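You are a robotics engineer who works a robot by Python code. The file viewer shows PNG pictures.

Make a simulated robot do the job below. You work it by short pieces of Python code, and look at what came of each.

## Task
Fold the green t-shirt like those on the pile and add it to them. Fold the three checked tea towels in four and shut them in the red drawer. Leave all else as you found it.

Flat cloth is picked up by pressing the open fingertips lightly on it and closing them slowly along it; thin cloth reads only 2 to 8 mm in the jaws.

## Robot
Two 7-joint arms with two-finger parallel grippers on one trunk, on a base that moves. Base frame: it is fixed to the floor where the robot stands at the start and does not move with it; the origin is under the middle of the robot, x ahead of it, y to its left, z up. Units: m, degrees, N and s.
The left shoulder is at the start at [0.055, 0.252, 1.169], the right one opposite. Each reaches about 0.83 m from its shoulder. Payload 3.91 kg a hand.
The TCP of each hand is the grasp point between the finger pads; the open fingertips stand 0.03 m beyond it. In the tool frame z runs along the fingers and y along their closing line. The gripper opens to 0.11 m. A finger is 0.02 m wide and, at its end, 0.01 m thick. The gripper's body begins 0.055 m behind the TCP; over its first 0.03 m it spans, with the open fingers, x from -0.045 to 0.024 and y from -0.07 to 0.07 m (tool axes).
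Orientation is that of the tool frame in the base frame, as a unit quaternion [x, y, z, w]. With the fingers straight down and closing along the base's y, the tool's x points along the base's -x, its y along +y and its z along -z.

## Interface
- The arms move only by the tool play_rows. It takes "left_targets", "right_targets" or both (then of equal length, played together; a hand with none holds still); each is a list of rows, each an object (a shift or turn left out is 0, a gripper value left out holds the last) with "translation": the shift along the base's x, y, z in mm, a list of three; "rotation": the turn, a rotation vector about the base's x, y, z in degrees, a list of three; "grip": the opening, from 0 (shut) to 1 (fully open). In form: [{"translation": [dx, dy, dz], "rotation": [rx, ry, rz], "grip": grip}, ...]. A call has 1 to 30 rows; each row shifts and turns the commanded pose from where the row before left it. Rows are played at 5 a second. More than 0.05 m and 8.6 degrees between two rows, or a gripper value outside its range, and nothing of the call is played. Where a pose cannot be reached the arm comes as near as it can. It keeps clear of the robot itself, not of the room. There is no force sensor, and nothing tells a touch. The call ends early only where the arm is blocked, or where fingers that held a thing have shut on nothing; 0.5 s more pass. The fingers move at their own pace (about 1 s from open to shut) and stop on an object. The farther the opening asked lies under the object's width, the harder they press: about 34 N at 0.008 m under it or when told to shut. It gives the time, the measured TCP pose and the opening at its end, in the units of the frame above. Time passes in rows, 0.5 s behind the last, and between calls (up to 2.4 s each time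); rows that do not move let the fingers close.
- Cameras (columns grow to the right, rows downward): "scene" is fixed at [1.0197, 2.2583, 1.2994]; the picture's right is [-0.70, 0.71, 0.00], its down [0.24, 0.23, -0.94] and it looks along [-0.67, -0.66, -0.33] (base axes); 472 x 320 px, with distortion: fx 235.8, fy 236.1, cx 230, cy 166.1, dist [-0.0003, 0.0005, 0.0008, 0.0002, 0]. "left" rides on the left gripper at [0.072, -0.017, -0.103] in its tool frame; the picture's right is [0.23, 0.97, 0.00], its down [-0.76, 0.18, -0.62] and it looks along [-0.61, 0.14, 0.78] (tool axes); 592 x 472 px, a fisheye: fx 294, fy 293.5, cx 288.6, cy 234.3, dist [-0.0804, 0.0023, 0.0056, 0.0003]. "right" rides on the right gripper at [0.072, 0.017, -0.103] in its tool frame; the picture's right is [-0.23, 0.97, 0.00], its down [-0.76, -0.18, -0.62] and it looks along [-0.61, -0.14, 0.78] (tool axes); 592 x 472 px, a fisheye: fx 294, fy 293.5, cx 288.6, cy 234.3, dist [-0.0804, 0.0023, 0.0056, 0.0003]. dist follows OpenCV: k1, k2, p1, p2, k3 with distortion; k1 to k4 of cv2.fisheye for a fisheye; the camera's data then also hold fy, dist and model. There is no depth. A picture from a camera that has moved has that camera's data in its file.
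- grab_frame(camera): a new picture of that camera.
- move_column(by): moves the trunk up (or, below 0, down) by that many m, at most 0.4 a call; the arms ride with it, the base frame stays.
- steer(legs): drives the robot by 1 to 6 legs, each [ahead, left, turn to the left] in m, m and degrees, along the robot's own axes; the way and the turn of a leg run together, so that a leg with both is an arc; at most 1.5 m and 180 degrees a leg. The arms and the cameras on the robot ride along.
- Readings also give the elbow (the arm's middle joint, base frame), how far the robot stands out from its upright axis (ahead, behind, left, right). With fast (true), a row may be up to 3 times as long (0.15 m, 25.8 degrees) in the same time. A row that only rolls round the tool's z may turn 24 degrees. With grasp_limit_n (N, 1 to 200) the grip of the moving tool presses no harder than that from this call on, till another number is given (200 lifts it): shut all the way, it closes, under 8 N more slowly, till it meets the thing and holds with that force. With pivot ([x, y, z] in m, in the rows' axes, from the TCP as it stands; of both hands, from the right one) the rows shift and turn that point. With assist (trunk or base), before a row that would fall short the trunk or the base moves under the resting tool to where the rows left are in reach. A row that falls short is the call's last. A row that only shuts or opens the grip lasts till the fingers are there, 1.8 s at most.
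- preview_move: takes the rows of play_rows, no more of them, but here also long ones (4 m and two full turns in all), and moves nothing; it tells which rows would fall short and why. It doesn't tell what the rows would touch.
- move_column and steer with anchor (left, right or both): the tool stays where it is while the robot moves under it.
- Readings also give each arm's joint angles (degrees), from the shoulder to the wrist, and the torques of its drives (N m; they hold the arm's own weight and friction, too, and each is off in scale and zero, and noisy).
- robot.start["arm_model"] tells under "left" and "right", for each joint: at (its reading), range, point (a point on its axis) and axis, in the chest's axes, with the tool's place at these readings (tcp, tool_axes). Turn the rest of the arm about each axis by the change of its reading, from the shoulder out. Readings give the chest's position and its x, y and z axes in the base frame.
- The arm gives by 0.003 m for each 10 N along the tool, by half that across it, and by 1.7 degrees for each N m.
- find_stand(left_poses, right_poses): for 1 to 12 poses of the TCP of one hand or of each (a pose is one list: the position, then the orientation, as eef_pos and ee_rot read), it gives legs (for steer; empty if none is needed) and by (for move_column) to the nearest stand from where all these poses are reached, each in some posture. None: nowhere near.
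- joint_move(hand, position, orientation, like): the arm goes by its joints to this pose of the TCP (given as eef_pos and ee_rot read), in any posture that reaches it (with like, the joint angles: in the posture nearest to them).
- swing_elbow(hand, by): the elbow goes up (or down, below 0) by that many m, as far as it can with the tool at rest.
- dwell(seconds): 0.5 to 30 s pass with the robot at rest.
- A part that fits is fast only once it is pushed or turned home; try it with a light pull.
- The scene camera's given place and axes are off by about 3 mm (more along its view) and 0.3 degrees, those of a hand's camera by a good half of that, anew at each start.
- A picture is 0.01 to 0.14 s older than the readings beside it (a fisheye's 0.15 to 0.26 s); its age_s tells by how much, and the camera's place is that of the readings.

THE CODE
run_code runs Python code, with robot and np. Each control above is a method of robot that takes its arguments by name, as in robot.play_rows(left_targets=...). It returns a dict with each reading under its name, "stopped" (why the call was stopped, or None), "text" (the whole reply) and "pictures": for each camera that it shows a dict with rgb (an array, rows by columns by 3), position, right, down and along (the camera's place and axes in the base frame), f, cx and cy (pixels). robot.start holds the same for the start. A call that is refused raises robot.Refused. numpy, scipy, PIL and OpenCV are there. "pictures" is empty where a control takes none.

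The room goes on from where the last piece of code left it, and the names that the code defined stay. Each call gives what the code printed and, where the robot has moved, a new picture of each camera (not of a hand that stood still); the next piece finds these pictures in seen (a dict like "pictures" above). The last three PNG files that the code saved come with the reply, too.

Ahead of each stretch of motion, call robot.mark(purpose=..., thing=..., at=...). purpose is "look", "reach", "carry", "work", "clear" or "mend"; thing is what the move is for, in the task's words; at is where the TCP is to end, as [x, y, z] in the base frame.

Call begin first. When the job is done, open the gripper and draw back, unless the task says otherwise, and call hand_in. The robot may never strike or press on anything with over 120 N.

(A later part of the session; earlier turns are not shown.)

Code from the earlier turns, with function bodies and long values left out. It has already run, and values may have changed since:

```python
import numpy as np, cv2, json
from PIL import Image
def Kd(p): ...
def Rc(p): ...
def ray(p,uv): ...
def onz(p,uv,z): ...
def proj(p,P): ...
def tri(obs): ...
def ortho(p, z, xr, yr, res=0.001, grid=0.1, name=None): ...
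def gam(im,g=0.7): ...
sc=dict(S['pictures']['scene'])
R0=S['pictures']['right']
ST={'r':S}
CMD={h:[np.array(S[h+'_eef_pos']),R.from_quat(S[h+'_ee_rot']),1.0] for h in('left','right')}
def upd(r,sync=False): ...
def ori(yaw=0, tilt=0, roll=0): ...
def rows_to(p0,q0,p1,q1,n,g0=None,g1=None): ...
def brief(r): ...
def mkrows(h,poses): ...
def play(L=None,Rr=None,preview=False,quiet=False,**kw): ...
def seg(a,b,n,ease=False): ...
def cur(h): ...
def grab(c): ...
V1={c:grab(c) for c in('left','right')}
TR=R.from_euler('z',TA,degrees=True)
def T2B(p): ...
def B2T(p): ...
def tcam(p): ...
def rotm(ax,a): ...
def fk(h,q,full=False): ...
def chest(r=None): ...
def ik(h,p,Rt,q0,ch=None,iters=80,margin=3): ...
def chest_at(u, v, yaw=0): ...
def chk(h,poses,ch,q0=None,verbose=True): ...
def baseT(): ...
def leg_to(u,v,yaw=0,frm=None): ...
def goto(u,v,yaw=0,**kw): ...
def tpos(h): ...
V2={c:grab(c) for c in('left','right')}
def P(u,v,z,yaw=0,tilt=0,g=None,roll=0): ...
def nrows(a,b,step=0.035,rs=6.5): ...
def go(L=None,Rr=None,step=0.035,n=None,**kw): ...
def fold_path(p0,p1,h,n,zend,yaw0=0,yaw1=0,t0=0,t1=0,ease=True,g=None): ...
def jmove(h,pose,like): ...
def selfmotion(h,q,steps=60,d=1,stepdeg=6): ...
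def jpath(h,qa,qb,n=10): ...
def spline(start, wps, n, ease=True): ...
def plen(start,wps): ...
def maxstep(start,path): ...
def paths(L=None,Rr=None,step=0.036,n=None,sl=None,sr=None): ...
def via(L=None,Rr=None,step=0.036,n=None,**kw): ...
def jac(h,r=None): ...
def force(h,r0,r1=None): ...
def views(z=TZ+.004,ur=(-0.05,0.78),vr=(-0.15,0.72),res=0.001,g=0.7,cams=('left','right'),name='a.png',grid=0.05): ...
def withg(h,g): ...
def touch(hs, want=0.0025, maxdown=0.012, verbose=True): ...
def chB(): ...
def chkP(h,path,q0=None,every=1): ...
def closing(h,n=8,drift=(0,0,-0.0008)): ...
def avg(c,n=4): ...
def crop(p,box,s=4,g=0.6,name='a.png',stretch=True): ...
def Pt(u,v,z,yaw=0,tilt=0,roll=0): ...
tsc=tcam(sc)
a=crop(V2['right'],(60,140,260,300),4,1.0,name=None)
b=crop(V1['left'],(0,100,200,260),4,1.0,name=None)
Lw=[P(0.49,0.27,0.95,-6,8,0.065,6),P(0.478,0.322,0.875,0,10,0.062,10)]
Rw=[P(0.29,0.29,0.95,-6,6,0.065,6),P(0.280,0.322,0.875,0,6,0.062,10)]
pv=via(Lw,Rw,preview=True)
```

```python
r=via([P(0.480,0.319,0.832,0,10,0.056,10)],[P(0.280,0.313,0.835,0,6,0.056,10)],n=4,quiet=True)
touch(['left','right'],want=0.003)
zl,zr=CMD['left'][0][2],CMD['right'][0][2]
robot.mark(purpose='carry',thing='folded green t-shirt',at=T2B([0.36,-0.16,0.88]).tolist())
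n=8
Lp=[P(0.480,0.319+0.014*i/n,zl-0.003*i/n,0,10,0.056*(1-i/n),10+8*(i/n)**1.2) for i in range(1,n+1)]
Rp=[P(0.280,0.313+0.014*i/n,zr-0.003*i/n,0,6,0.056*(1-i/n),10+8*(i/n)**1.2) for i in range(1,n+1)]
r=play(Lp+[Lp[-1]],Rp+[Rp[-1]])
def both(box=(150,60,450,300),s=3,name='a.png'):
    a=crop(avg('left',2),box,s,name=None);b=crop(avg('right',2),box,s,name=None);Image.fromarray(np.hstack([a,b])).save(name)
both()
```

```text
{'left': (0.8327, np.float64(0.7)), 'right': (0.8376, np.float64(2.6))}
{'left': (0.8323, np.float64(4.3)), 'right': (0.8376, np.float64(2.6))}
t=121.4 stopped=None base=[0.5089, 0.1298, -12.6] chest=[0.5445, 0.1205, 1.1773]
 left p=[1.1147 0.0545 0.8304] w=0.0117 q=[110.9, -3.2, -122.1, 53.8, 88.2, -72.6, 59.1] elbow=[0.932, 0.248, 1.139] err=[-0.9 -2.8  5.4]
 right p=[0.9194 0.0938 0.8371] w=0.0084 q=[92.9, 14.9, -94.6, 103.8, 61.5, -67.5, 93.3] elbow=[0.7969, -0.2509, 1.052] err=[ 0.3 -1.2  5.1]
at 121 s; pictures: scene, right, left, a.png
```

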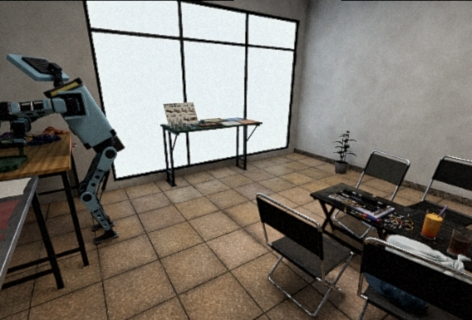

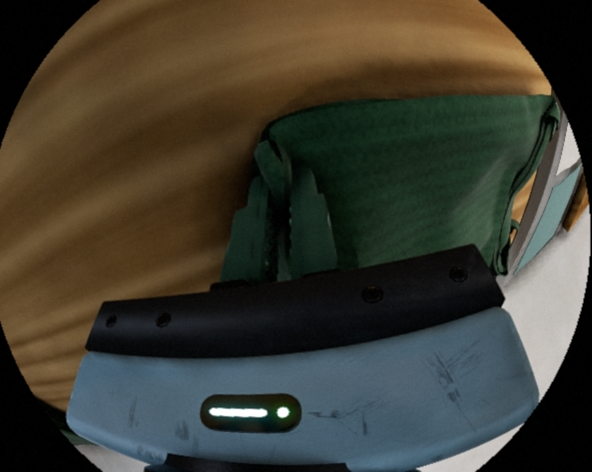

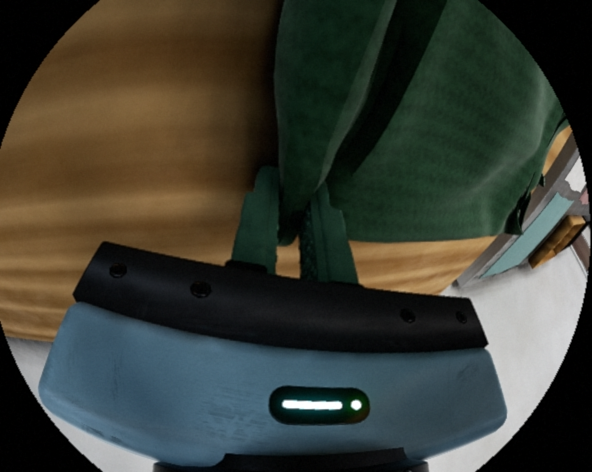

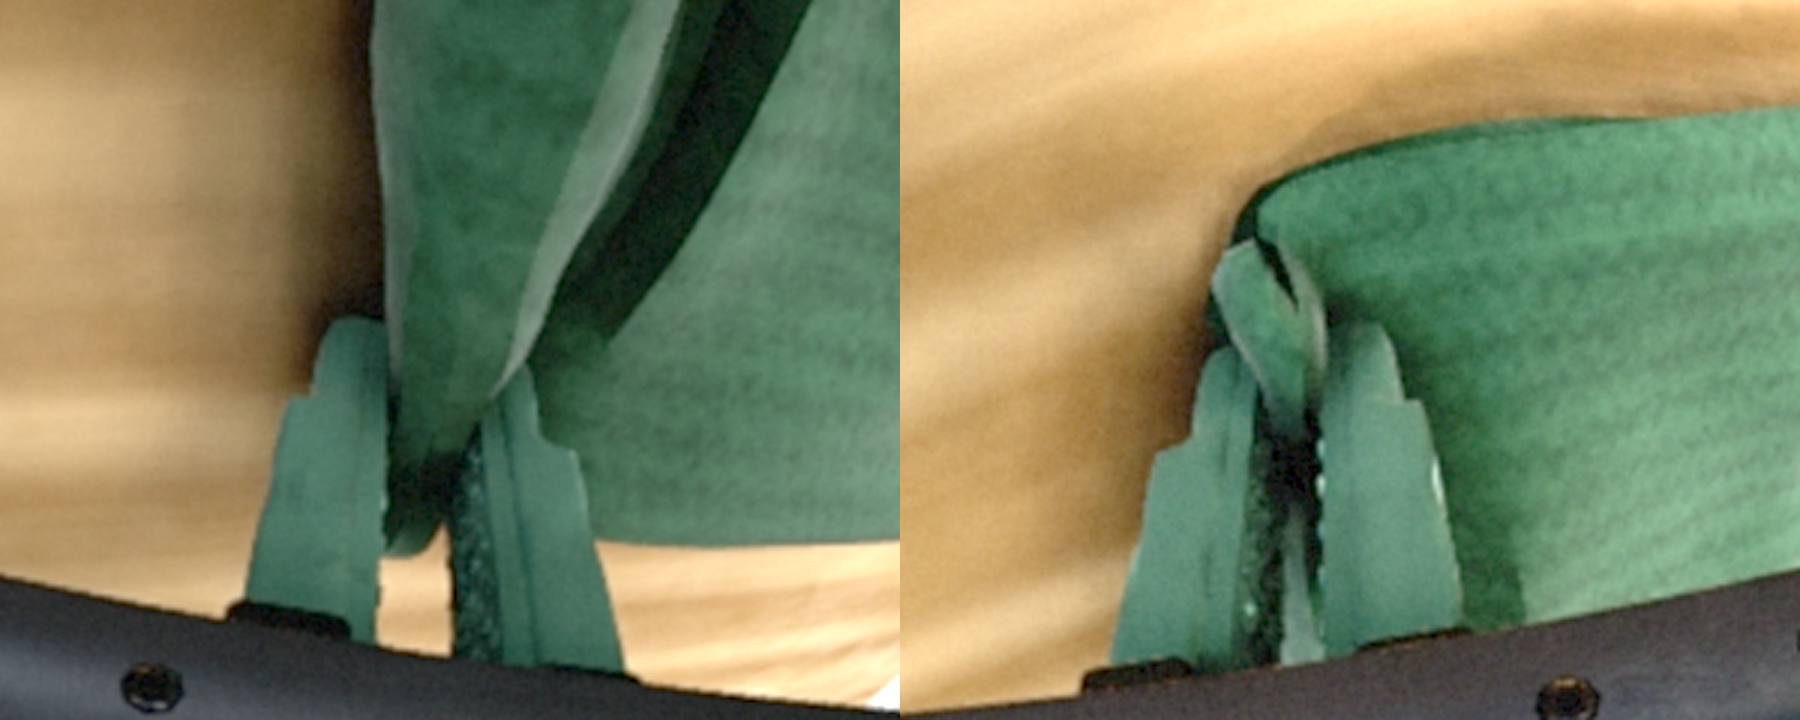

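```python
def bar(cu,cv,z,psi,roll,tl=0,tr=0,sep=0.2,g=None,dz=0.004):
    d=np.array([np.cos(np.radians(psi)),np.sin(np.radians(psi))])*sep/2
    return P(cu+d[0],cv+d[1],z,psi,tl,g,roll),P(cu-d[0],cv-d[1],z+dz,psi,tr,g,roll)
def unz(l): return [x[0] for x in l],[x[1] for x in l]
W=[bar(0.38,0.335,0.93,0,12,10,6),bar(0.385,0.32,1.06,8,5,10,6),bar(0.41,0.28,1.16,30,-5,8,4),bar(0.45,0.22,1.20,60,-20,4,2),bar(0.50,0.175,1.21,90,-35,0,0)]
Lw,Rw=unz(W)
pv=via(Lw,Rw,step=0.03,preview=True)
if 'every row' in pv['text']:
    r=via(Lw,Rw,step=0.03)
```

```text
PREVIEW every row is in reach
t=127.2 stopped=None base=[0.5089, 0.13, -12.6] chest=[0.5467, 0.1211, 1.1763]
 left p=[ 1.1231 -0.0034  1.2096] w=0.0087 q=[149.3, 4.7, -111.0, 69.7, 98.1, -70.7, 153.3] elbow=[0.8902, 0.3021, 1.355] err=[ 0.7  0.3 -0.4]
 right p=[ 1.0785 -0.1989  1.2134] w=0.0075 q=[135.9, 35.0, -88.2, 86.7, 80.0, -84.0, -37.8] elbow=[0.7339, -0.3499, 1.2791] err=[-0.3 -0.  -0.6]
at 127 s; pictures: scene, right, left
```

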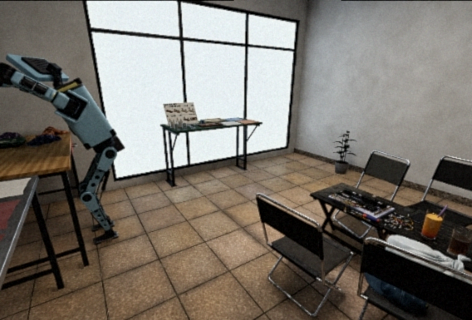

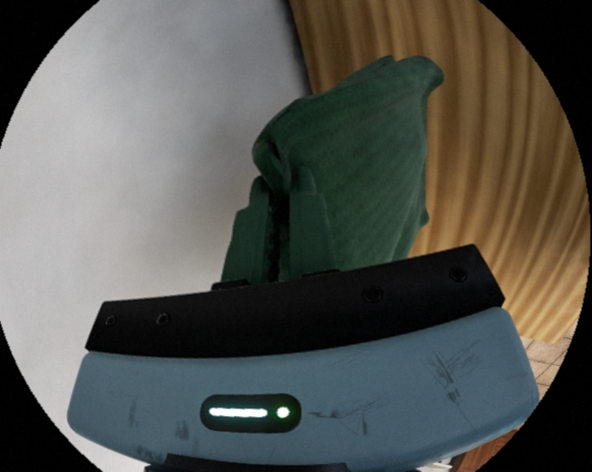

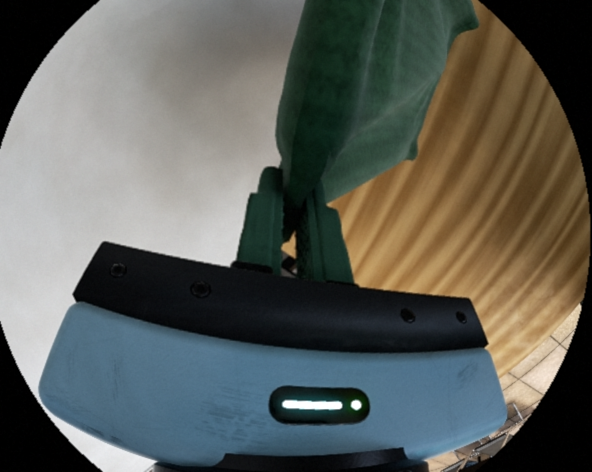

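```python
Lv=avg('left');Rv=avg('right');tl,tr=tcam(Lv),tcam(Rv)
print(tri([(tl,(416,159)),(tr,(427,222))]),tri([(tl,(478,27)),(tr,(443,78))]))
a=crop(Lv,(260,0,500,240),4,name=None);b=crop(Rv,(230,30,470,270),4,name=None);Image.fromarray(np.hstack([a,b])).save('a.png')
print(tpos('left'),tpos('right'))
```

```text
(array([0.492 , 0.302 , 0.9079]), [0.004038840129306624, 0.004038840129306563]) (array([0.4699, 0.0684, 0.8825]), [0.0021492491336225126, 0.0021492491336226175])
[0.5006 0.2754 1.2096] [0.4997 0.0749 1.2134]
at 129 s; pictures: a.png
```

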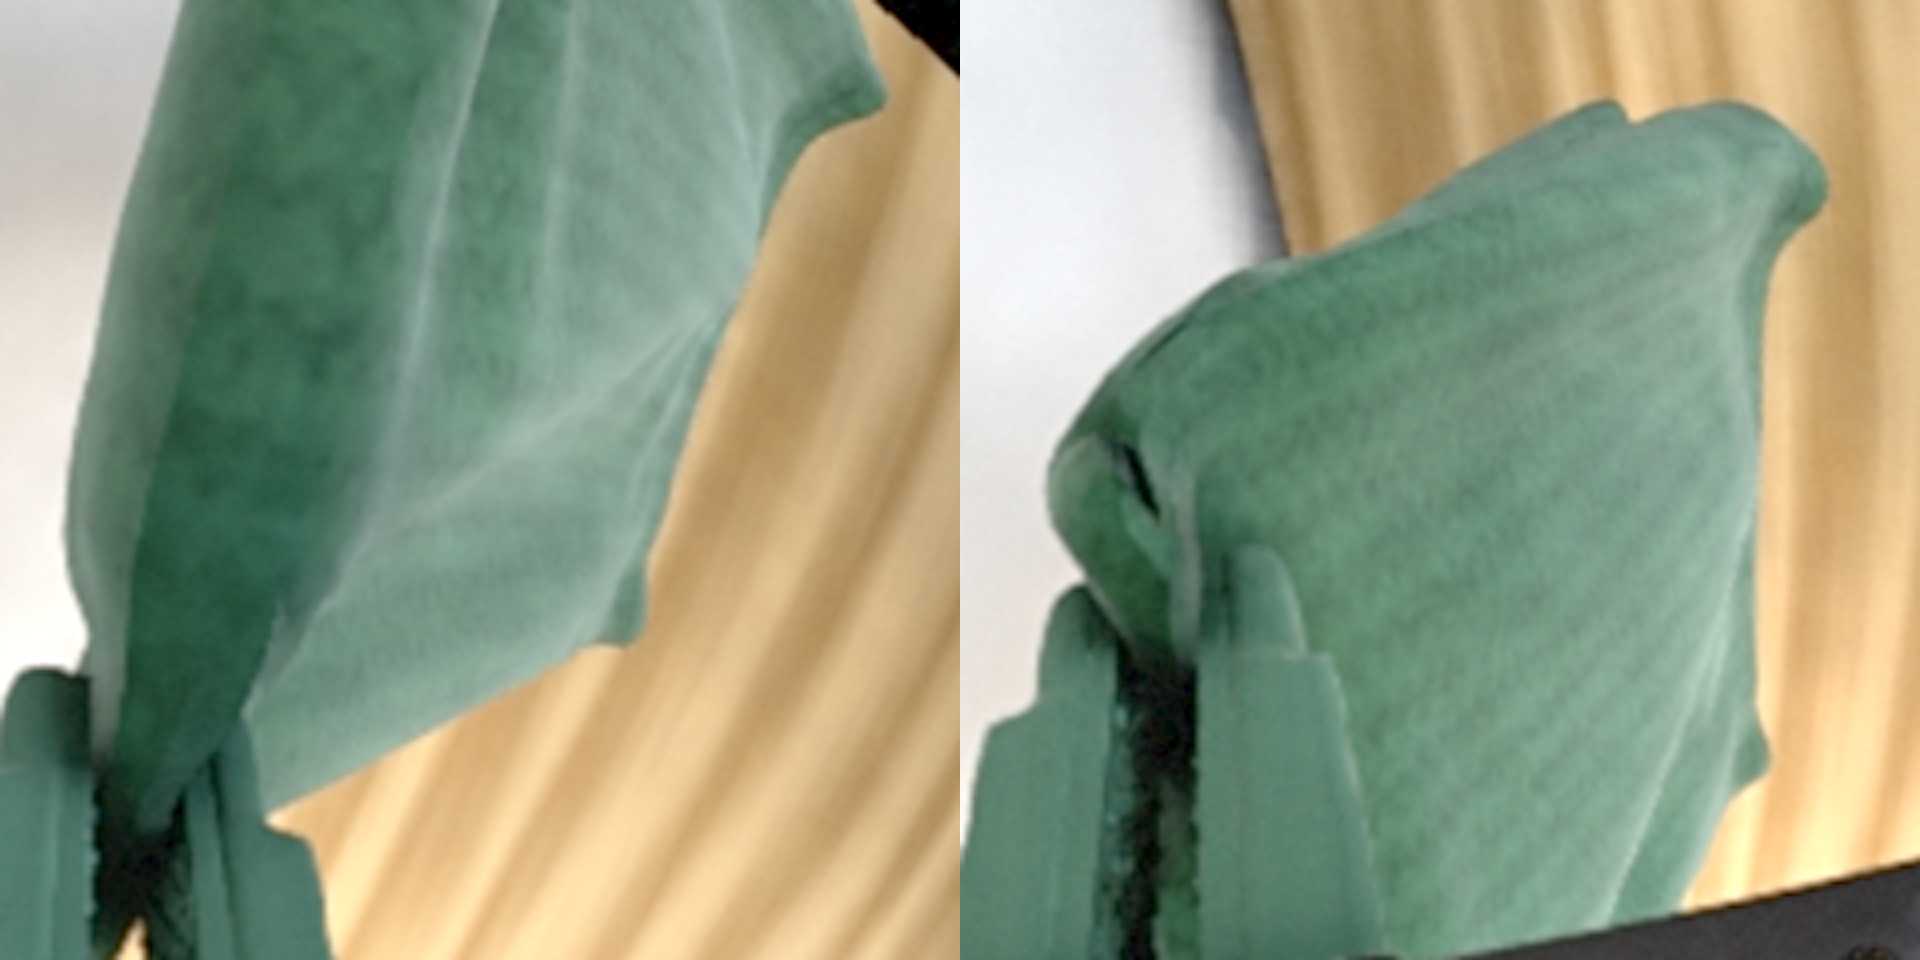

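```python
r=goto(-0.125,-0.16,0)
print(tpos('left'),tpos('right'),B2T(r['right_elbow']))
V=views(ur=(0.25,0.8),vr=(-0.6,0.0),z=0.831,g=0.55)
```

```text
t=133.0 stopped=None base=[0.4163, -0.2886, -13.1] chest=[0.4529, -0.3, 1.1764]
 left p=[ 1.028  -0.4308  1.2097] w=0.0087 q=[149.3, 4.7, -111.0, 69.6, 98.1, -70.7, 153.2] elbow=[0.7981, -0.1239, 1.3551] err=[0. 0. 0.]
 right p=[ 0.981  -0.6262  1.2134] w=0.0075 q=[135.9, 35.0, -88.2, 86.7, 80.0, -84.0, -37.8] elbow=[0.6349, -0.773, 1.279] err=[0. 0. 0.]
baseT [-0.127  -0.1571 -0.5   ]
[ 0.501  -0.1624  1.2097] [ 0.4978 -0.3634  1.2134] [ 0.192  -0.5821  1.279 ]
at 133 s; pictures: scene, right, left, a.png
```

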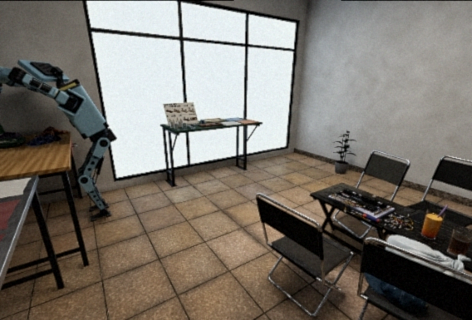

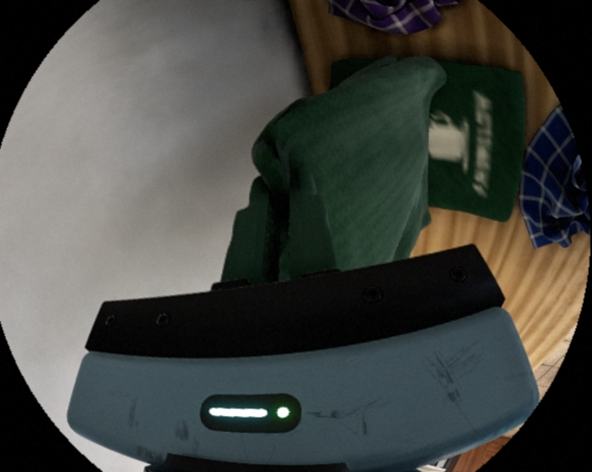

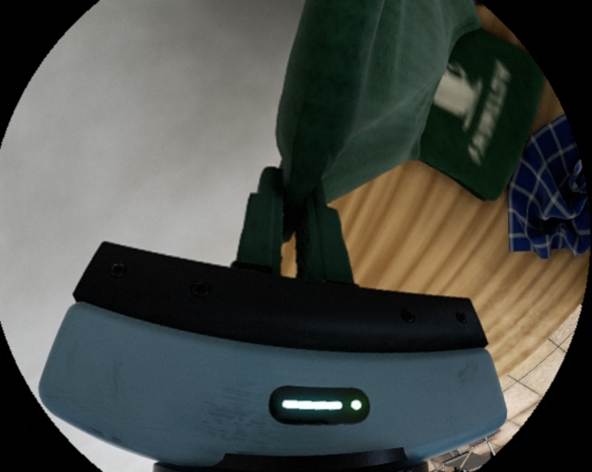

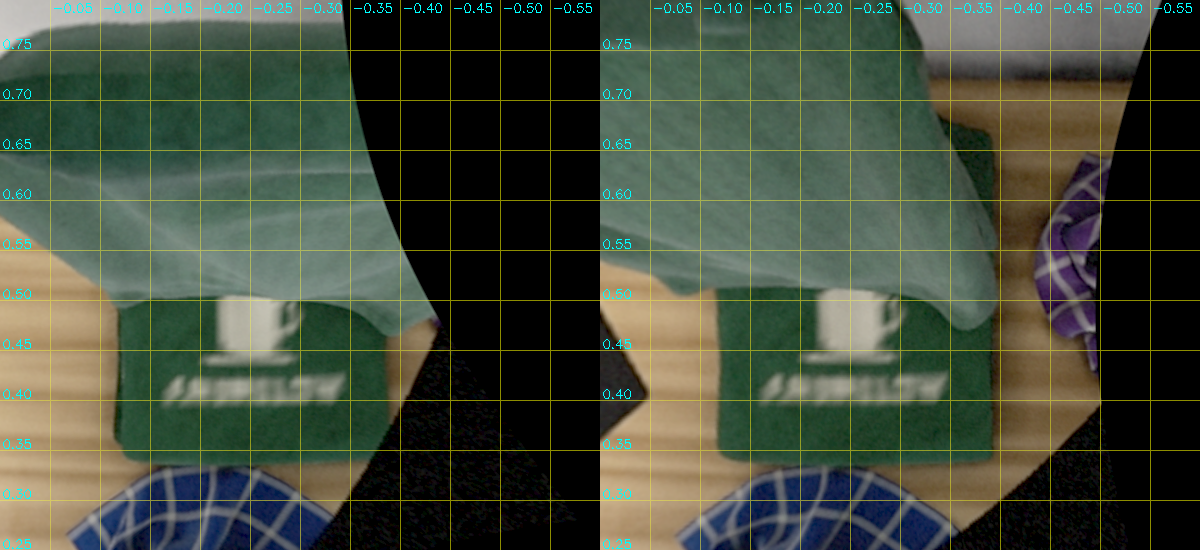

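```python
cv_=-0.255
W1=[bar(0.60,cv_,1.205,90,-50),bar(0.665,cv_,1.175,90,-60),bar(0.662,cv_,1.14,90,-60)]
W2=[bar(0.625,cv_,1.115,90,-56),bar(0.52,cv_,1.02,90,-48),bar(0.42,cv_,0.93,90,-42),bar(0.36,cv_,0.888,90,-42)]
Lw,Rw=unz(W1+W2)
a,b=paths(Lw,Rw,step=0.03); play(a,b,preview=True)
def elbows(h,path,q0=None,every=3):
    q=np.array(ST['r'][h+'_joint angles'] if q0 is None else q0,float); cp,cR=chest()
    for i,p in enumerate(path):
        q,e,er=ik(h,p[0],p[1],q,margin=1)
        if i%every==0 or i==len(path)-1: print(h,i+1,B2T(p[0]).round(3),q.round(),'%.1fmm'%(e*1000),'elbow',B2T(cp+cR@fk(h,q,True)[2][3]).round(3))
elbows('right',b); elbows('left',a)
```

```text
PREVIEW every row is in reach
right 1 [ 0.515 -0.361  1.213] [135.  34. -89.  84.  78. -81. -39.] 0.0mm elbow [ 0.197 -0.576  1.277]
right 4 [ 0.584 -0.356  1.21 ] [132.  29. -90.  74.  69. -69. -41.] 0.0mm elbow [ 0.216 -0.55   1.264]
right 7 [ 0.665 -0.355  1.176] [125.  22. -92.  59.  56. -51. -40.] 0.0mm elbow [ 0.239 -0.514  1.23 ]
right 10 [ 0.602 -0.355  1.1  ] [121.  32. -95.  81.  51. -57. -28.] 0.0mm elbow [ 0.221 -0.565  1.207]
right 13 [ 0.524 -0.355  1.027] [118.  39. -98. 100.  46. -64. -17.] 0.0mm elbow [ 0.201 -0.603  1.184]
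right 16 [ 0.452 -0.355  0.961] [ 112.   44. -101.  113.   40.  -68.   -8.] 0.0mm elbow [ 0.184 -0.626  1.157]
right 19 [ 0.39  -0.355  0.912] [ 107.   47. -104.  123.   32.  -72.   -0.] 0.0mm elbow [ 0.17  -0.639  1.132]
right 21 [ 0.36  -0.355  0.892] [ 104.   48. -106.  127.   27.  -74.    4.] 0.0mm elbow [ 0.163 -0.643  1.119]
left 1 [ 0.518 -0.161  1.21 ] [ 148.    4. -112.   67.   96.  -69.  153.] 0.0mm elbow [0.213 0.084 1.35 ]
left 4 [ 0.587 -0.156  1.206] [ 144.    0. -116.   56.   88.  -60.  151.] 0.0mm elbow [0.227 0.062 1.324]
left 7 [ 0.665 -0.155  1.17 ] [ 133.   -8. -121.   37.   79.  -46.  151.] 0.0mm elbow [0.245 0.018 1.261]
left 10 [ 0.601 -0.155  1.095] [ 134.    2. -119.   65.   65.  -53.  171.] 0.3mm elbow [0.25  0.074 1.27 ]
left 13 [ 0.523 -0.155  1.023] [113.  12. -93.  85.  43. -76. 171.] 0.0mm elbow [0.264 0.13  1.166]
left 16 [ 0.451 -0.155  0.956] [ 97.  15. -83.  98.  31. -88. 171.] 0.0mm elbow [0.249 0.145 1.076]
left 19 [ 0.39  -0.155  0.908] [ 84.  15. -79. 107.  21. -96. 171.] 0.0mm elbow [0.221 0.148 1.009]
left 21 [ 0.36  -0.155  0.888] [ 78.  15. -78. 111.  15. -98. 171.] 0.0mm elbow [0.202 0.148 0.98 ]
at 134 s; pictures: scene
```

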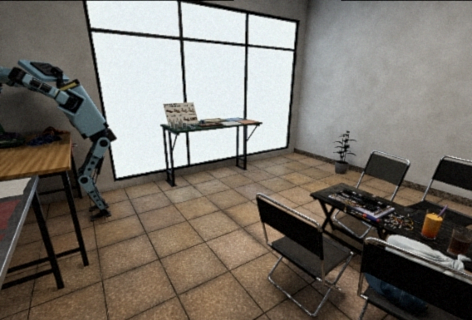

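```python
sm=selfmotion('right',ST['r']['right_joint angles'],14,-1)
for i in (5,9,13):
    print('start',sm[i][0].round(),sm[i][1].round(3)); elbows('right',b,sm[i][0],every=7)
```

```text
start [120.  32. -64.  87.  65. -98. -42.] [ 0.219 -0.568  1.215]
right 1 [ 0.515 -0.361  1.213] [120.  31. -64.  84.  63. -95. -43.] 0.0mm elbow [ 0.222 -0.563  1.214]
right 8 [ 0.661 -0.355  1.142] [110.  22. -70.  63.  40. -59. -46.] 0.0mm elbow [ 0.244 -0.515  1.162]
right 15 [ 0.475 -0.355  0.982] [ 94.  42. -74. 109.  36. -77. -24.] 0.0mm elbow [ 0.178 -0.616  1.086]
right 21 [ 0.36  -0.355  0.892] [ 81.  49. -80. 127.  23. -81. -11.] 0.0mm elbow [ 0.131 -0.646  1.044]
start [ 111.   26.  -49.   87.   54. -107.  -47.] [ 0.234 -0.544  1.175]
right 1 [ 0.515 -0.361  1.213] [ 111.   26.  -49.   84.   52. -103.  -49.] 0.0mm elbow [ 0.236 -0.54   1.174]
right 8 [ 0.661 -0.355  1.142] [104.  19. -55.  63.  31. -63. -53.] 0.0mm elbow [ 0.247 -0.5    1.13 ]
right 15 [ 0.475 -0.355  0.982] [ 81.  38. -58. 109.  30. -83. -34.] 0.0mm elbow [ 0.169 -0.598  1.032]
right 21 [ 0.36  -0.355  0.892] [ 66.  45. -63. 127.  20. -85. -22.] 0.0mm elbow [ 0.105 -0.633  0.992]
start [ 104.   19.  -35.   87.   41. -115.  -55.] [ 0.245 -0.509  1.14 ]
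right 1 [ 0.515 -0.361  1.213] [ 104.   19.  -36.   84.   39. -111.  -56.] 0.0mm elbow [ 0.246 -0.507  1.14 ]
right 8 [ 0.661 -0.355  1.142] [ 98.  14. -41.  63.  23. -67. -61.] 0.0mm elbow [ 0.248 -0.478  1.104]
right 15 [ 0.475 -0.355  0.982] [ 70.  30. -42. 109.  23. -89. -45.] 0.0mm elbow [ 0.157 -0.564  0.98 ]
right 21 [ 0.36  -0.355  0.892] [ 52.  38. -46. 127.  15. -89. -35.] 0.0mm elbow [ 0.075 -0.602  0.936]
at 134 s; pictures: none, as the robot has not moved
```

```python
def toT(path): return [(B2T(p[0]),TR.inv()*p[1]) for p in path]
W2=[bar(0.625,cv_,1.115,90,-56),bar(0.52,cv_,1.02,90,-48),bar(0.42,cv_,0.93,90,-40),bar(0.362,cv_,0.888,90,-36)]
Lw,Rw=unz(W1+W2); a,b=paths(Lw,Rw,step=0.03)
ch=chest_at(-0.108,-0.112,0)
chk('right',toT(b)[::3]+toT(b)[-1:],ch); chk('left',toT(a)[::3]+toT(a)[-1:],ch)
```

```text
right [ 0.515 -0.361  1.213] [136.  42. -88.  91.  79. -82. -40.] e=0.0mm 0.0deg elbow [ 0.19 -0.57  1.27]
right [ 0.584 -0.356  1.21 ] [132.  38. -89.  81.  69. -70. -42.] e=0.1mm 0.0deg elbow [ 0.21 -0.55  1.26]
right [ 0.665 -0.355  1.176] [125.  32. -91.  69.  55. -52. -40.] e=0.0mm 0.0deg elbow [ 0.24 -0.52  1.23]
right [ 0.603 -0.355  1.101] [121.  40. -94.  88.  51. -57. -29.] e=0.0mm 0.0deg elbow [ 0.22 -0.56  1.2 ]
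right [ 0.525 -0.355  1.028] [117.  48. -97. 106.  46. -63. -20.] e=0.0mm 0.0deg elbow [ 0.19 -0.6   1.18]
right [ 0.453 -0.355  0.962] [ 112.   53. -100.  118.   42.  -66.  -12.] e=0.2mm 0.0deg elbow [ 0.17 -0.62  1.16]
right [ 0.392 -0.355  0.913] [ 107.   56. -103.  126.   37.  -69.   -7.] e=0.1mm 0.0deg elbow [ 0.15 -0.63  1.14]
right [ 0.362 -0.355  0.892] [ 104.   58. -105.  130.   34.  -70.   -4.] e=0.0mm 0.0deg elbow [ 0.15 -0.63  1.13]
left [ 0.518 -0.161  1.21 ] [ 149.   -2. -111.   64.   97.  -70.  156.] e=0.1mm 0.0deg elbow [0.23 0.09 1.35]
left [ 0.587 -0.156  1.206] [ 144.   -6. -115.   53.   89.  -61.  154.] e=0.3mm 0.0deg elbow [0.24 0.07 1.32]
left [ 0.665 -0.155  1.17 ] [ 133.  -14. -121.   33.   79.  -48.  152.] e=0.1mm 0.0deg elbow [0.25 0.03 1.26]
left [ 0.601 -0.155  1.096] [ 128.   -2. -107.   62.   57.  -62.  169.] e=0.2mm 0.0deg elbow [0.27 0.1  1.24]
left [ 0.524 -0.155  1.023] [108.   5. -86.  82.  37. -82. 169.] e=0.2mm 0.0deg elbow [0.28 0.14 1.14]
left [ 0.452 -0.155  0.957] [ 93.   7. -79.  94.  28. -93. 169.] e=0.1mm 0.0deg elbow [0.26 0.14 1.06]
left [ 0.392 -0.155  0.909] [  81.    6.  -76.  102.   21. -100.  169.] e=0.1mm 0.0deg elbow [0.23 0.14 0.99]
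left [ 0.362 -0.155  0.888] [  76.    6.  -76.  105.   18. -103.  169.] e=0.0mm 0.0deg elbow [0.22 0.14 0.97]
at 134 s; pictures: none, as the robot has not moved
```

```python
Lw,Rw=unz(W1); r=via(Lw,Rw,step=0.028)
Lv=avg('left',2);Rv=avg('right',2)
a=crop(Lv,(230,0,530,260),3,name=None);b=crop(Rv,(230,0,530,260),3,name=None);Image.fromarray(np.hstack([a,b])).save('a.png')
```

```text
t=136.2 stopped=None base=[0.4162, -0.2888, -13.1] chest=[0.4534, -0.3008, 1.1738]
 left p=[ 1.186  -0.4595  1.1393] w=0.0084 q=[131.8, -5.8, -120.8, 41.9, 72.7, -45.1, 157.2] elbow=[0.824, -0.1898, 1.2519] err=[-0.7 -0.8 -0.7]
 right p=[ 1.1424 -0.6547  1.144 ] w=0.0075 q=[122.7, 23.8, -92.9, 63.0, 52.2, -50.4, -36.1] elbow=[0.694, -0.726, 1.213] err=[-0.7 -0.8  0. ]
at 136 s; pictures: scene, right, left, a.png
```

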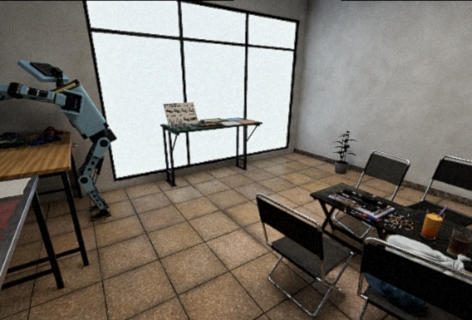

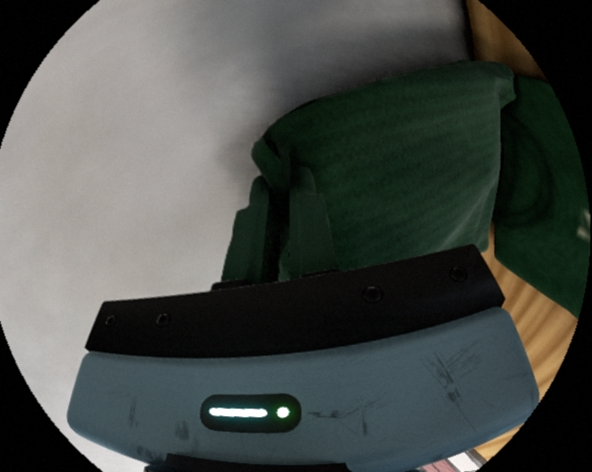

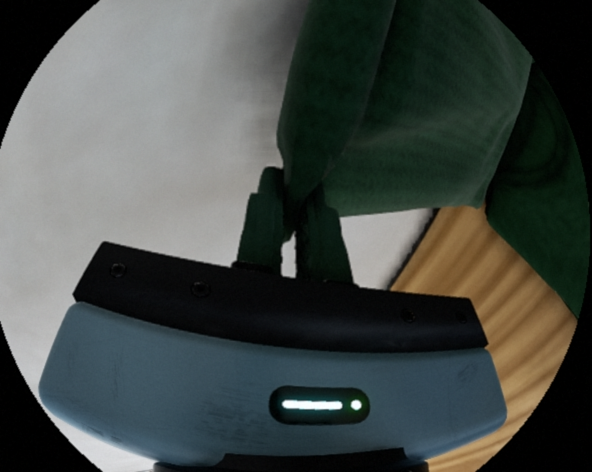

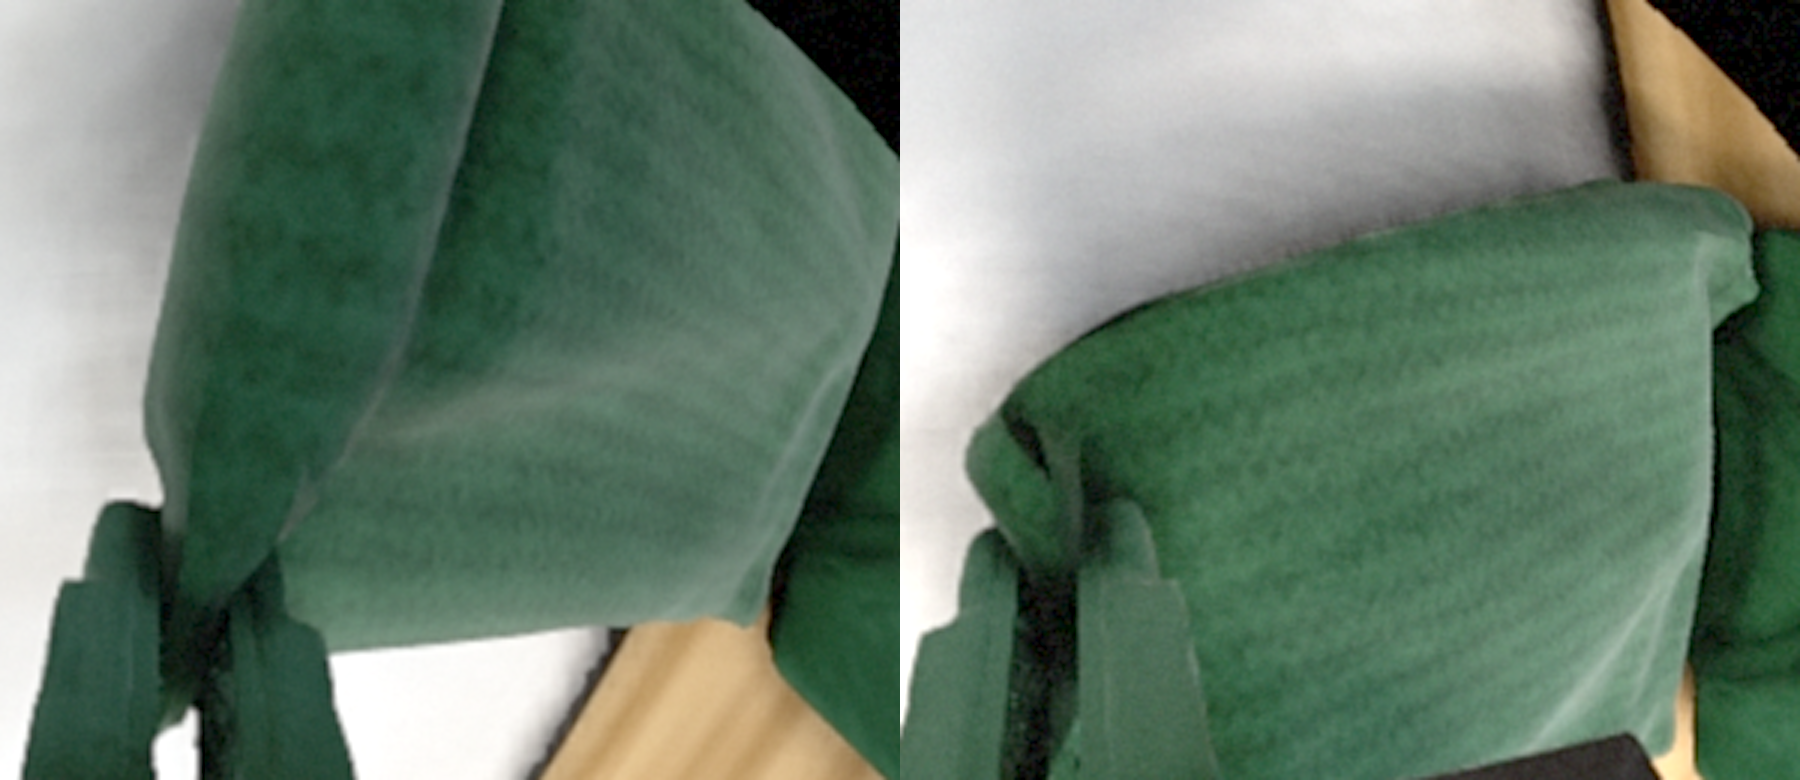

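```python
Lw,Rw=unz([bar(0.62,cv_,1.118,90,-56),bar(0.56,cv_,1.06,90,-52),bar(0.495,cv_,0.998,90,-48)])
r=via(Lw,Rw,step=0.022)
print(B2T(r['right_elbow']))
r=goto(-0.235,-0.135,0,anchor='both')
Lw,Rw=unz([bar(0.42,cv_,0.93,90,-44),bar(0.365,cv_,0.888,90,-42)])
a,b=paths(Lw,Rw,step=0.02); pv=play(a,b,preview=True); elbows('right',b,every=10)
if 'every row' in pv['text']:
    r=play(a,b); print(B2T(r['right_elbow']))
    V=views(ur=(0.25,0.8),vr=(-0.5,0.0),z=0.845,g=0.55)
```

```text
t=141.3 stopped=None base=[0.4162, -0.2888, -13.1] chest=[0.4531, -0.3007, 1.1752]
 left p=[ 1.0241 -0.4229  0.9977] w=0.0084 q=[106.2, 14.0, -87.8, 91.4, 35.5, -81.5, 171.1] elbow=[0.8591, -0.0849, 1.1261] err=[ 0.3 -0.7 -0.3]
 right p=[ 0.9798 -0.6178  1.002 ] w=0.0075 q=[115.7, 41.6, -99.3, 106.4, 41.5, -65.5, -11.5] elbow=[0.628, -0.8049, 1.1719] err=[-0.3 -0.4  0. ]
[ 0.1922 -0.6148  1.1719]
t=144.2 stopped=None base=[0.3167, -0.2469, -12.6] chest=[0.3546, -0.2545, 1.1764]
 left p=[ 1.026  -0.4227  0.9971] w=0.0084 q=[106.4, -0.9, -85.1, 54.1, 38.7, -64.4, 154.8] elbow=[0.7419, -0.1189, 1.129] err=[0. 0. 0.]
 right p=[ 0.9826 -0.6171  1.0016] w=0.0075 q=[113.7, 33.4, -97.3, 78.1, 50.4, -52.1, -28.9] elbow=[0.5691, -0.7231, 1.1651] err=[0. 0. 0.]
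baseT [-0.2333 -0.1381  0.    ]
PREVIEW every row is in reach
right 1 [ 0.488 -0.354  0.993] [113.  34. -98.  80.  50. -53. -27.] 0.1mm elbow [ 0.114 -0.553  1.162]
right 9 [ 0.365 -0.355  0.892] [ 105.   45. -102.  105.   36.  -60.  -10.] 0.2mm elbow [ 0.076 -0.603  1.122]
t=146.4 stopped=None base=[0.3166, -0.2468, -12.6] chest=[0.3541, -0.2543, 1.1763]
 left p=[ 0.8961 -0.3933  0.8885] w=0.0084 q=[79.8, 6.3, -70.0, 85.1, 15.3, -84.4, 157.6] elbow=[0.706, -0.067, 0.9911] err=[-0.8  0.6  0.5]
 right p=[ 0.8525 -0.5887  0.8929] w=0.0075 q=[104.1, 44.7, -101.1, 105.2, 35.3, -60.6, -10.2] elbow=[0.516, -0.768, 1.1199] err=[-0.8  0.4  0.9]
[ 0.0749 -0.6032  1.1199]
at 146 s; pictures: scene, right, left, a.png
```

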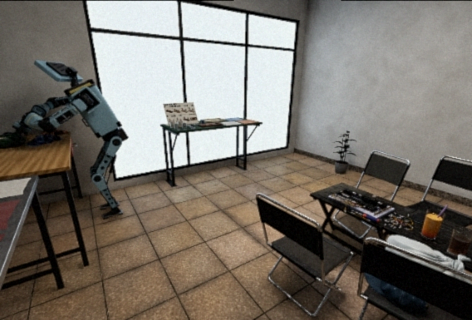

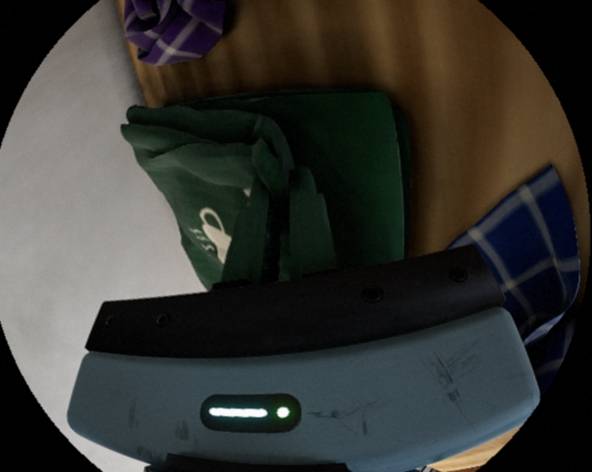

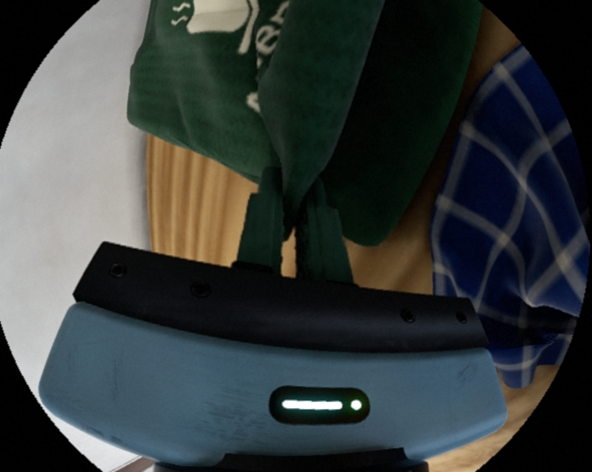

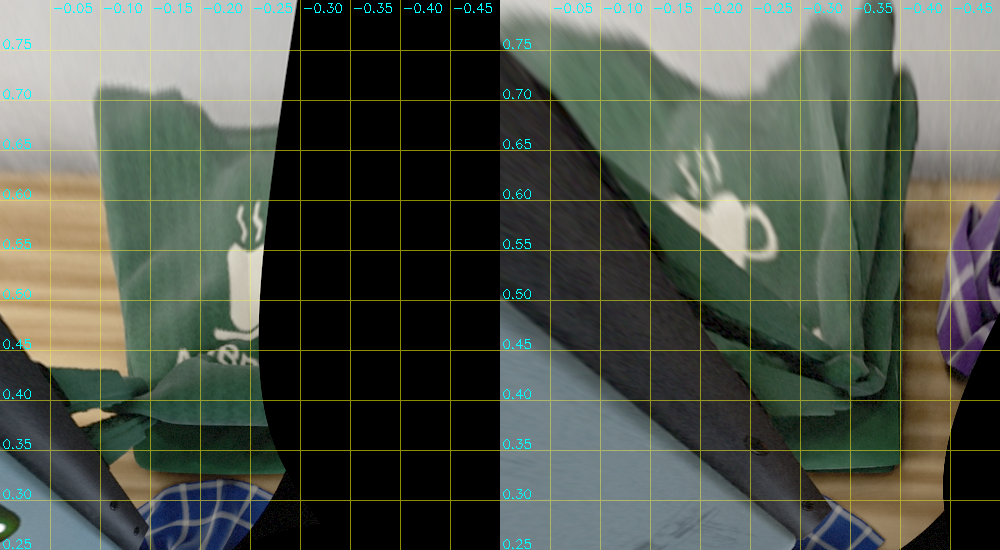

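```python
Lw,Rw=unz([bar(0.347,cv_,0.881,90,-50)])
r=via(Lw,Rw,n=3,quiet=True)
robot.mark(purpose='clear',thing='folded green t-shirt on the pile',at=T2B([0.33,-0.1,1.06]).tolist())
r=play([withg('left',0.03)],[withg('right',0.03)],quiet=True)
Lw=[P(0.305,-0.155,0.893,90,0,0.035,-46),P(0.30,-0.14,0.97,75,0,0.06,-28),P(0.30,-0.07,1.04,35,0,0.08,-12),P(0.28,-0.03,1.06,0,0,0.09,0)]
Rw=[P(0.305,-0.355,0.897,90,0,0.035,-46),P(0.31,-0.35,0.97,75,0,0.06,-28),P(0.30,-0.31,1.04,35,0,0.08,-12),P(0.28,-0.27,1.06,0,0,0.09,0)]
a,b=paths(Lw,Rw,step=0.035); pv=play(a,b,preview=True); elbows('right',b,every=3)
```

```text
PREVIEW every row is in reach
right 1 [ 0.322 -0.355  0.89 ] [ 100.   49. -102.  116.   21.  -65.   -1.] 0.0mm elbow [ 0.054 -0.622  1.107]
right 4 [ 0.307 -0.353  0.928] [107.  48. -98. 118.  41. -75.  -3.] 0.0mm elbow [ 0.065 -0.617  1.134]
right 7 [ 0.309 -0.347  0.984] [113.  43. -92. 110.  63. -87.  -0.] 0.0mm elbow [ 0.088 -0.593  1.166]
right 10 [ 0.304 -0.327  1.023] [116.  36. -87. 102.  76. -98.  16.] 0.0mm elbow [ 0.109 -0.561  1.182]
right 13 [ 0.298 -0.303  1.045] [ 116.   31.  -83.   95.   85. -103.   34.] 0.0mm elbow [ 0.122 -0.537  1.187]
right 16 [ 0.288 -0.284  1.057] [ 116.   30.  -80.   94.   90. -104.   52.] 0.2mm elbow [ 0.125 -0.53   1.186]
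right 19 [ 0.28 -0.27  1.06] [ 115.   30.  -78.   94.   92. -102.   65.] 0.1mm elbow [ 0.126 -0.529  1.183]
at 153 s; pictures: scene, right, left
```

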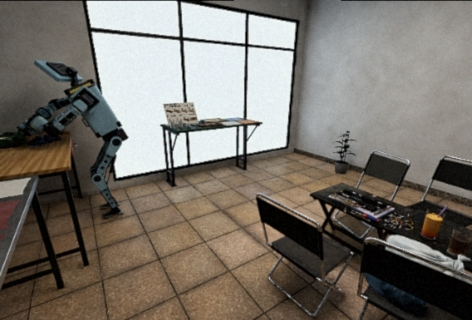

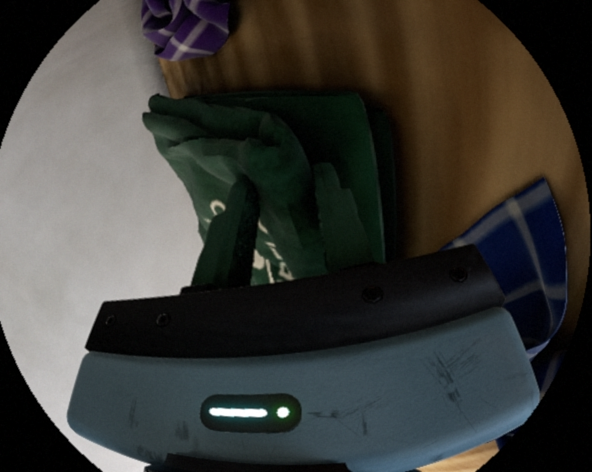

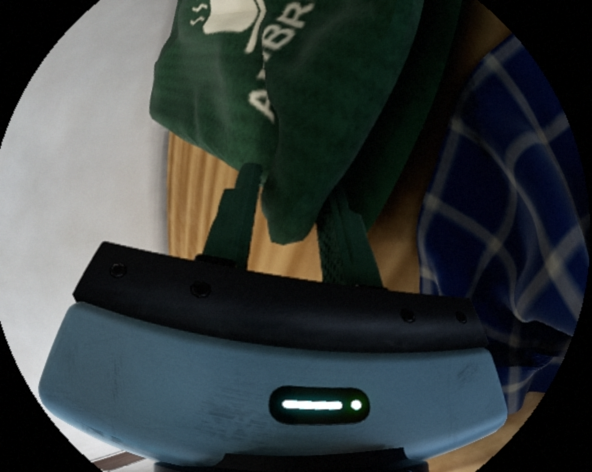

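```python
r=play(a,b)
V5=views(ur=(0.0,0.76),vr=(-0.72,0.05),z=0.85,g=0.55)
```

```text
t=157.0 stopped=None base=[0.3166, -0.2468, -12.6] chest=[0.3537, -0.2544, 1.1765]
 left p=[ 0.8408 -0.2527  1.0608] w=0.0894 q=[114.7, 26.2, -77.6, 92.9, 91.7, -102.8, 67.0] elbow=[0.757, 0.0369, 1.181] err=[-0.4  0.7  0.8]
 right p=[ 0.7881 -0.488   1.0602] w=0.0894 q=[118.8, 30.2, -83.3, 94.5, 95.1, -99.2, 64.7] elbow=[0.5792, -0.7081, 1.1998] err=[-0.8 -0.4  0.2]
at 157 s; pictures: scene, right, left, a.png
```

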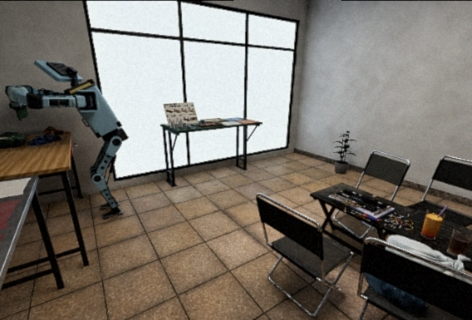

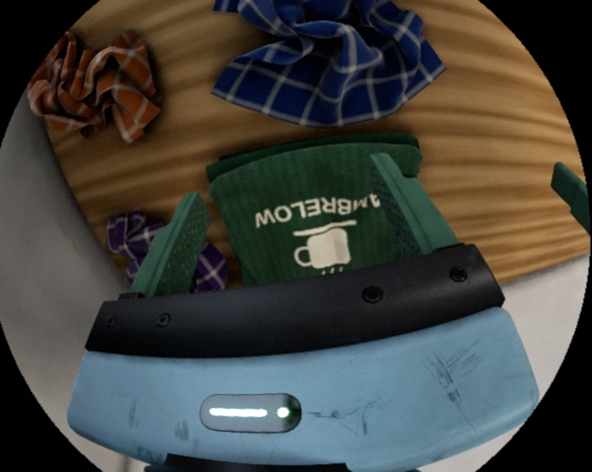

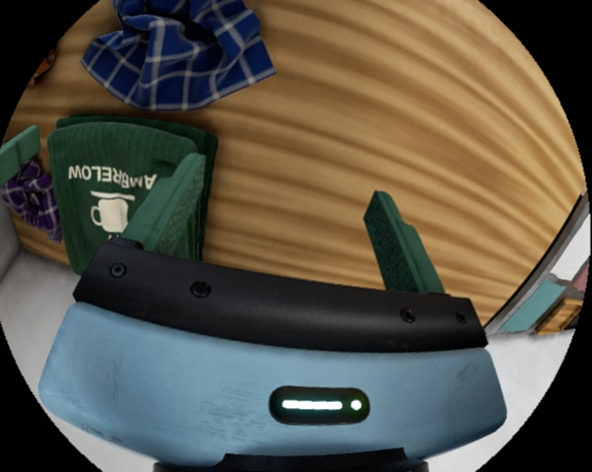

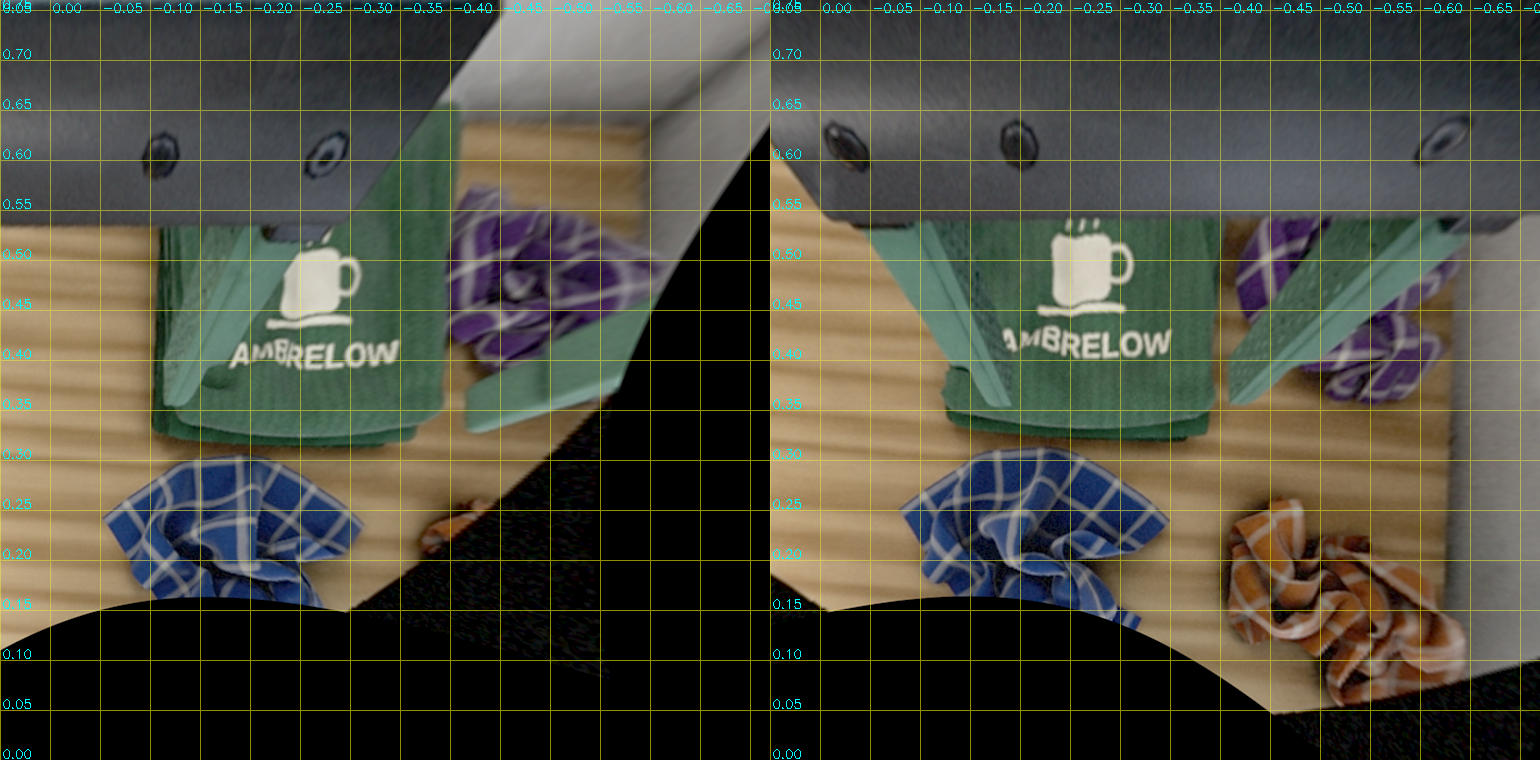

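```python
Lv=avg('left');Rv=avg('right');tl,tr=tcam(Lv),tcam(Rv)
a=gam(ortho(tl,0.799,(0.13,0.38),(-0.42,0.0),0.0005,0.05),0.55);b=gam(ortho(tr,0.801,(0.13,0.38),(-0.42,0.0),0.0005,0.05),0.55)
Image.fromarray(np.hstack([a,b])).save('a.png')
print(tri([(tl,(276.5,72.5)),(tr,(445,68))]),tri([(tl,(81,62)),(tr,(211,93))]))
```

```text
(array([ 0.2528, -0.0526,  0.801 ]), [0.00495104220492396, 0.004951042204923826]) (array([ 0.2455, -0.3704,  0.7811]), [0.0020076960214839533, 0.0020076960214840105])
at 157 s; pictures: a.png
```

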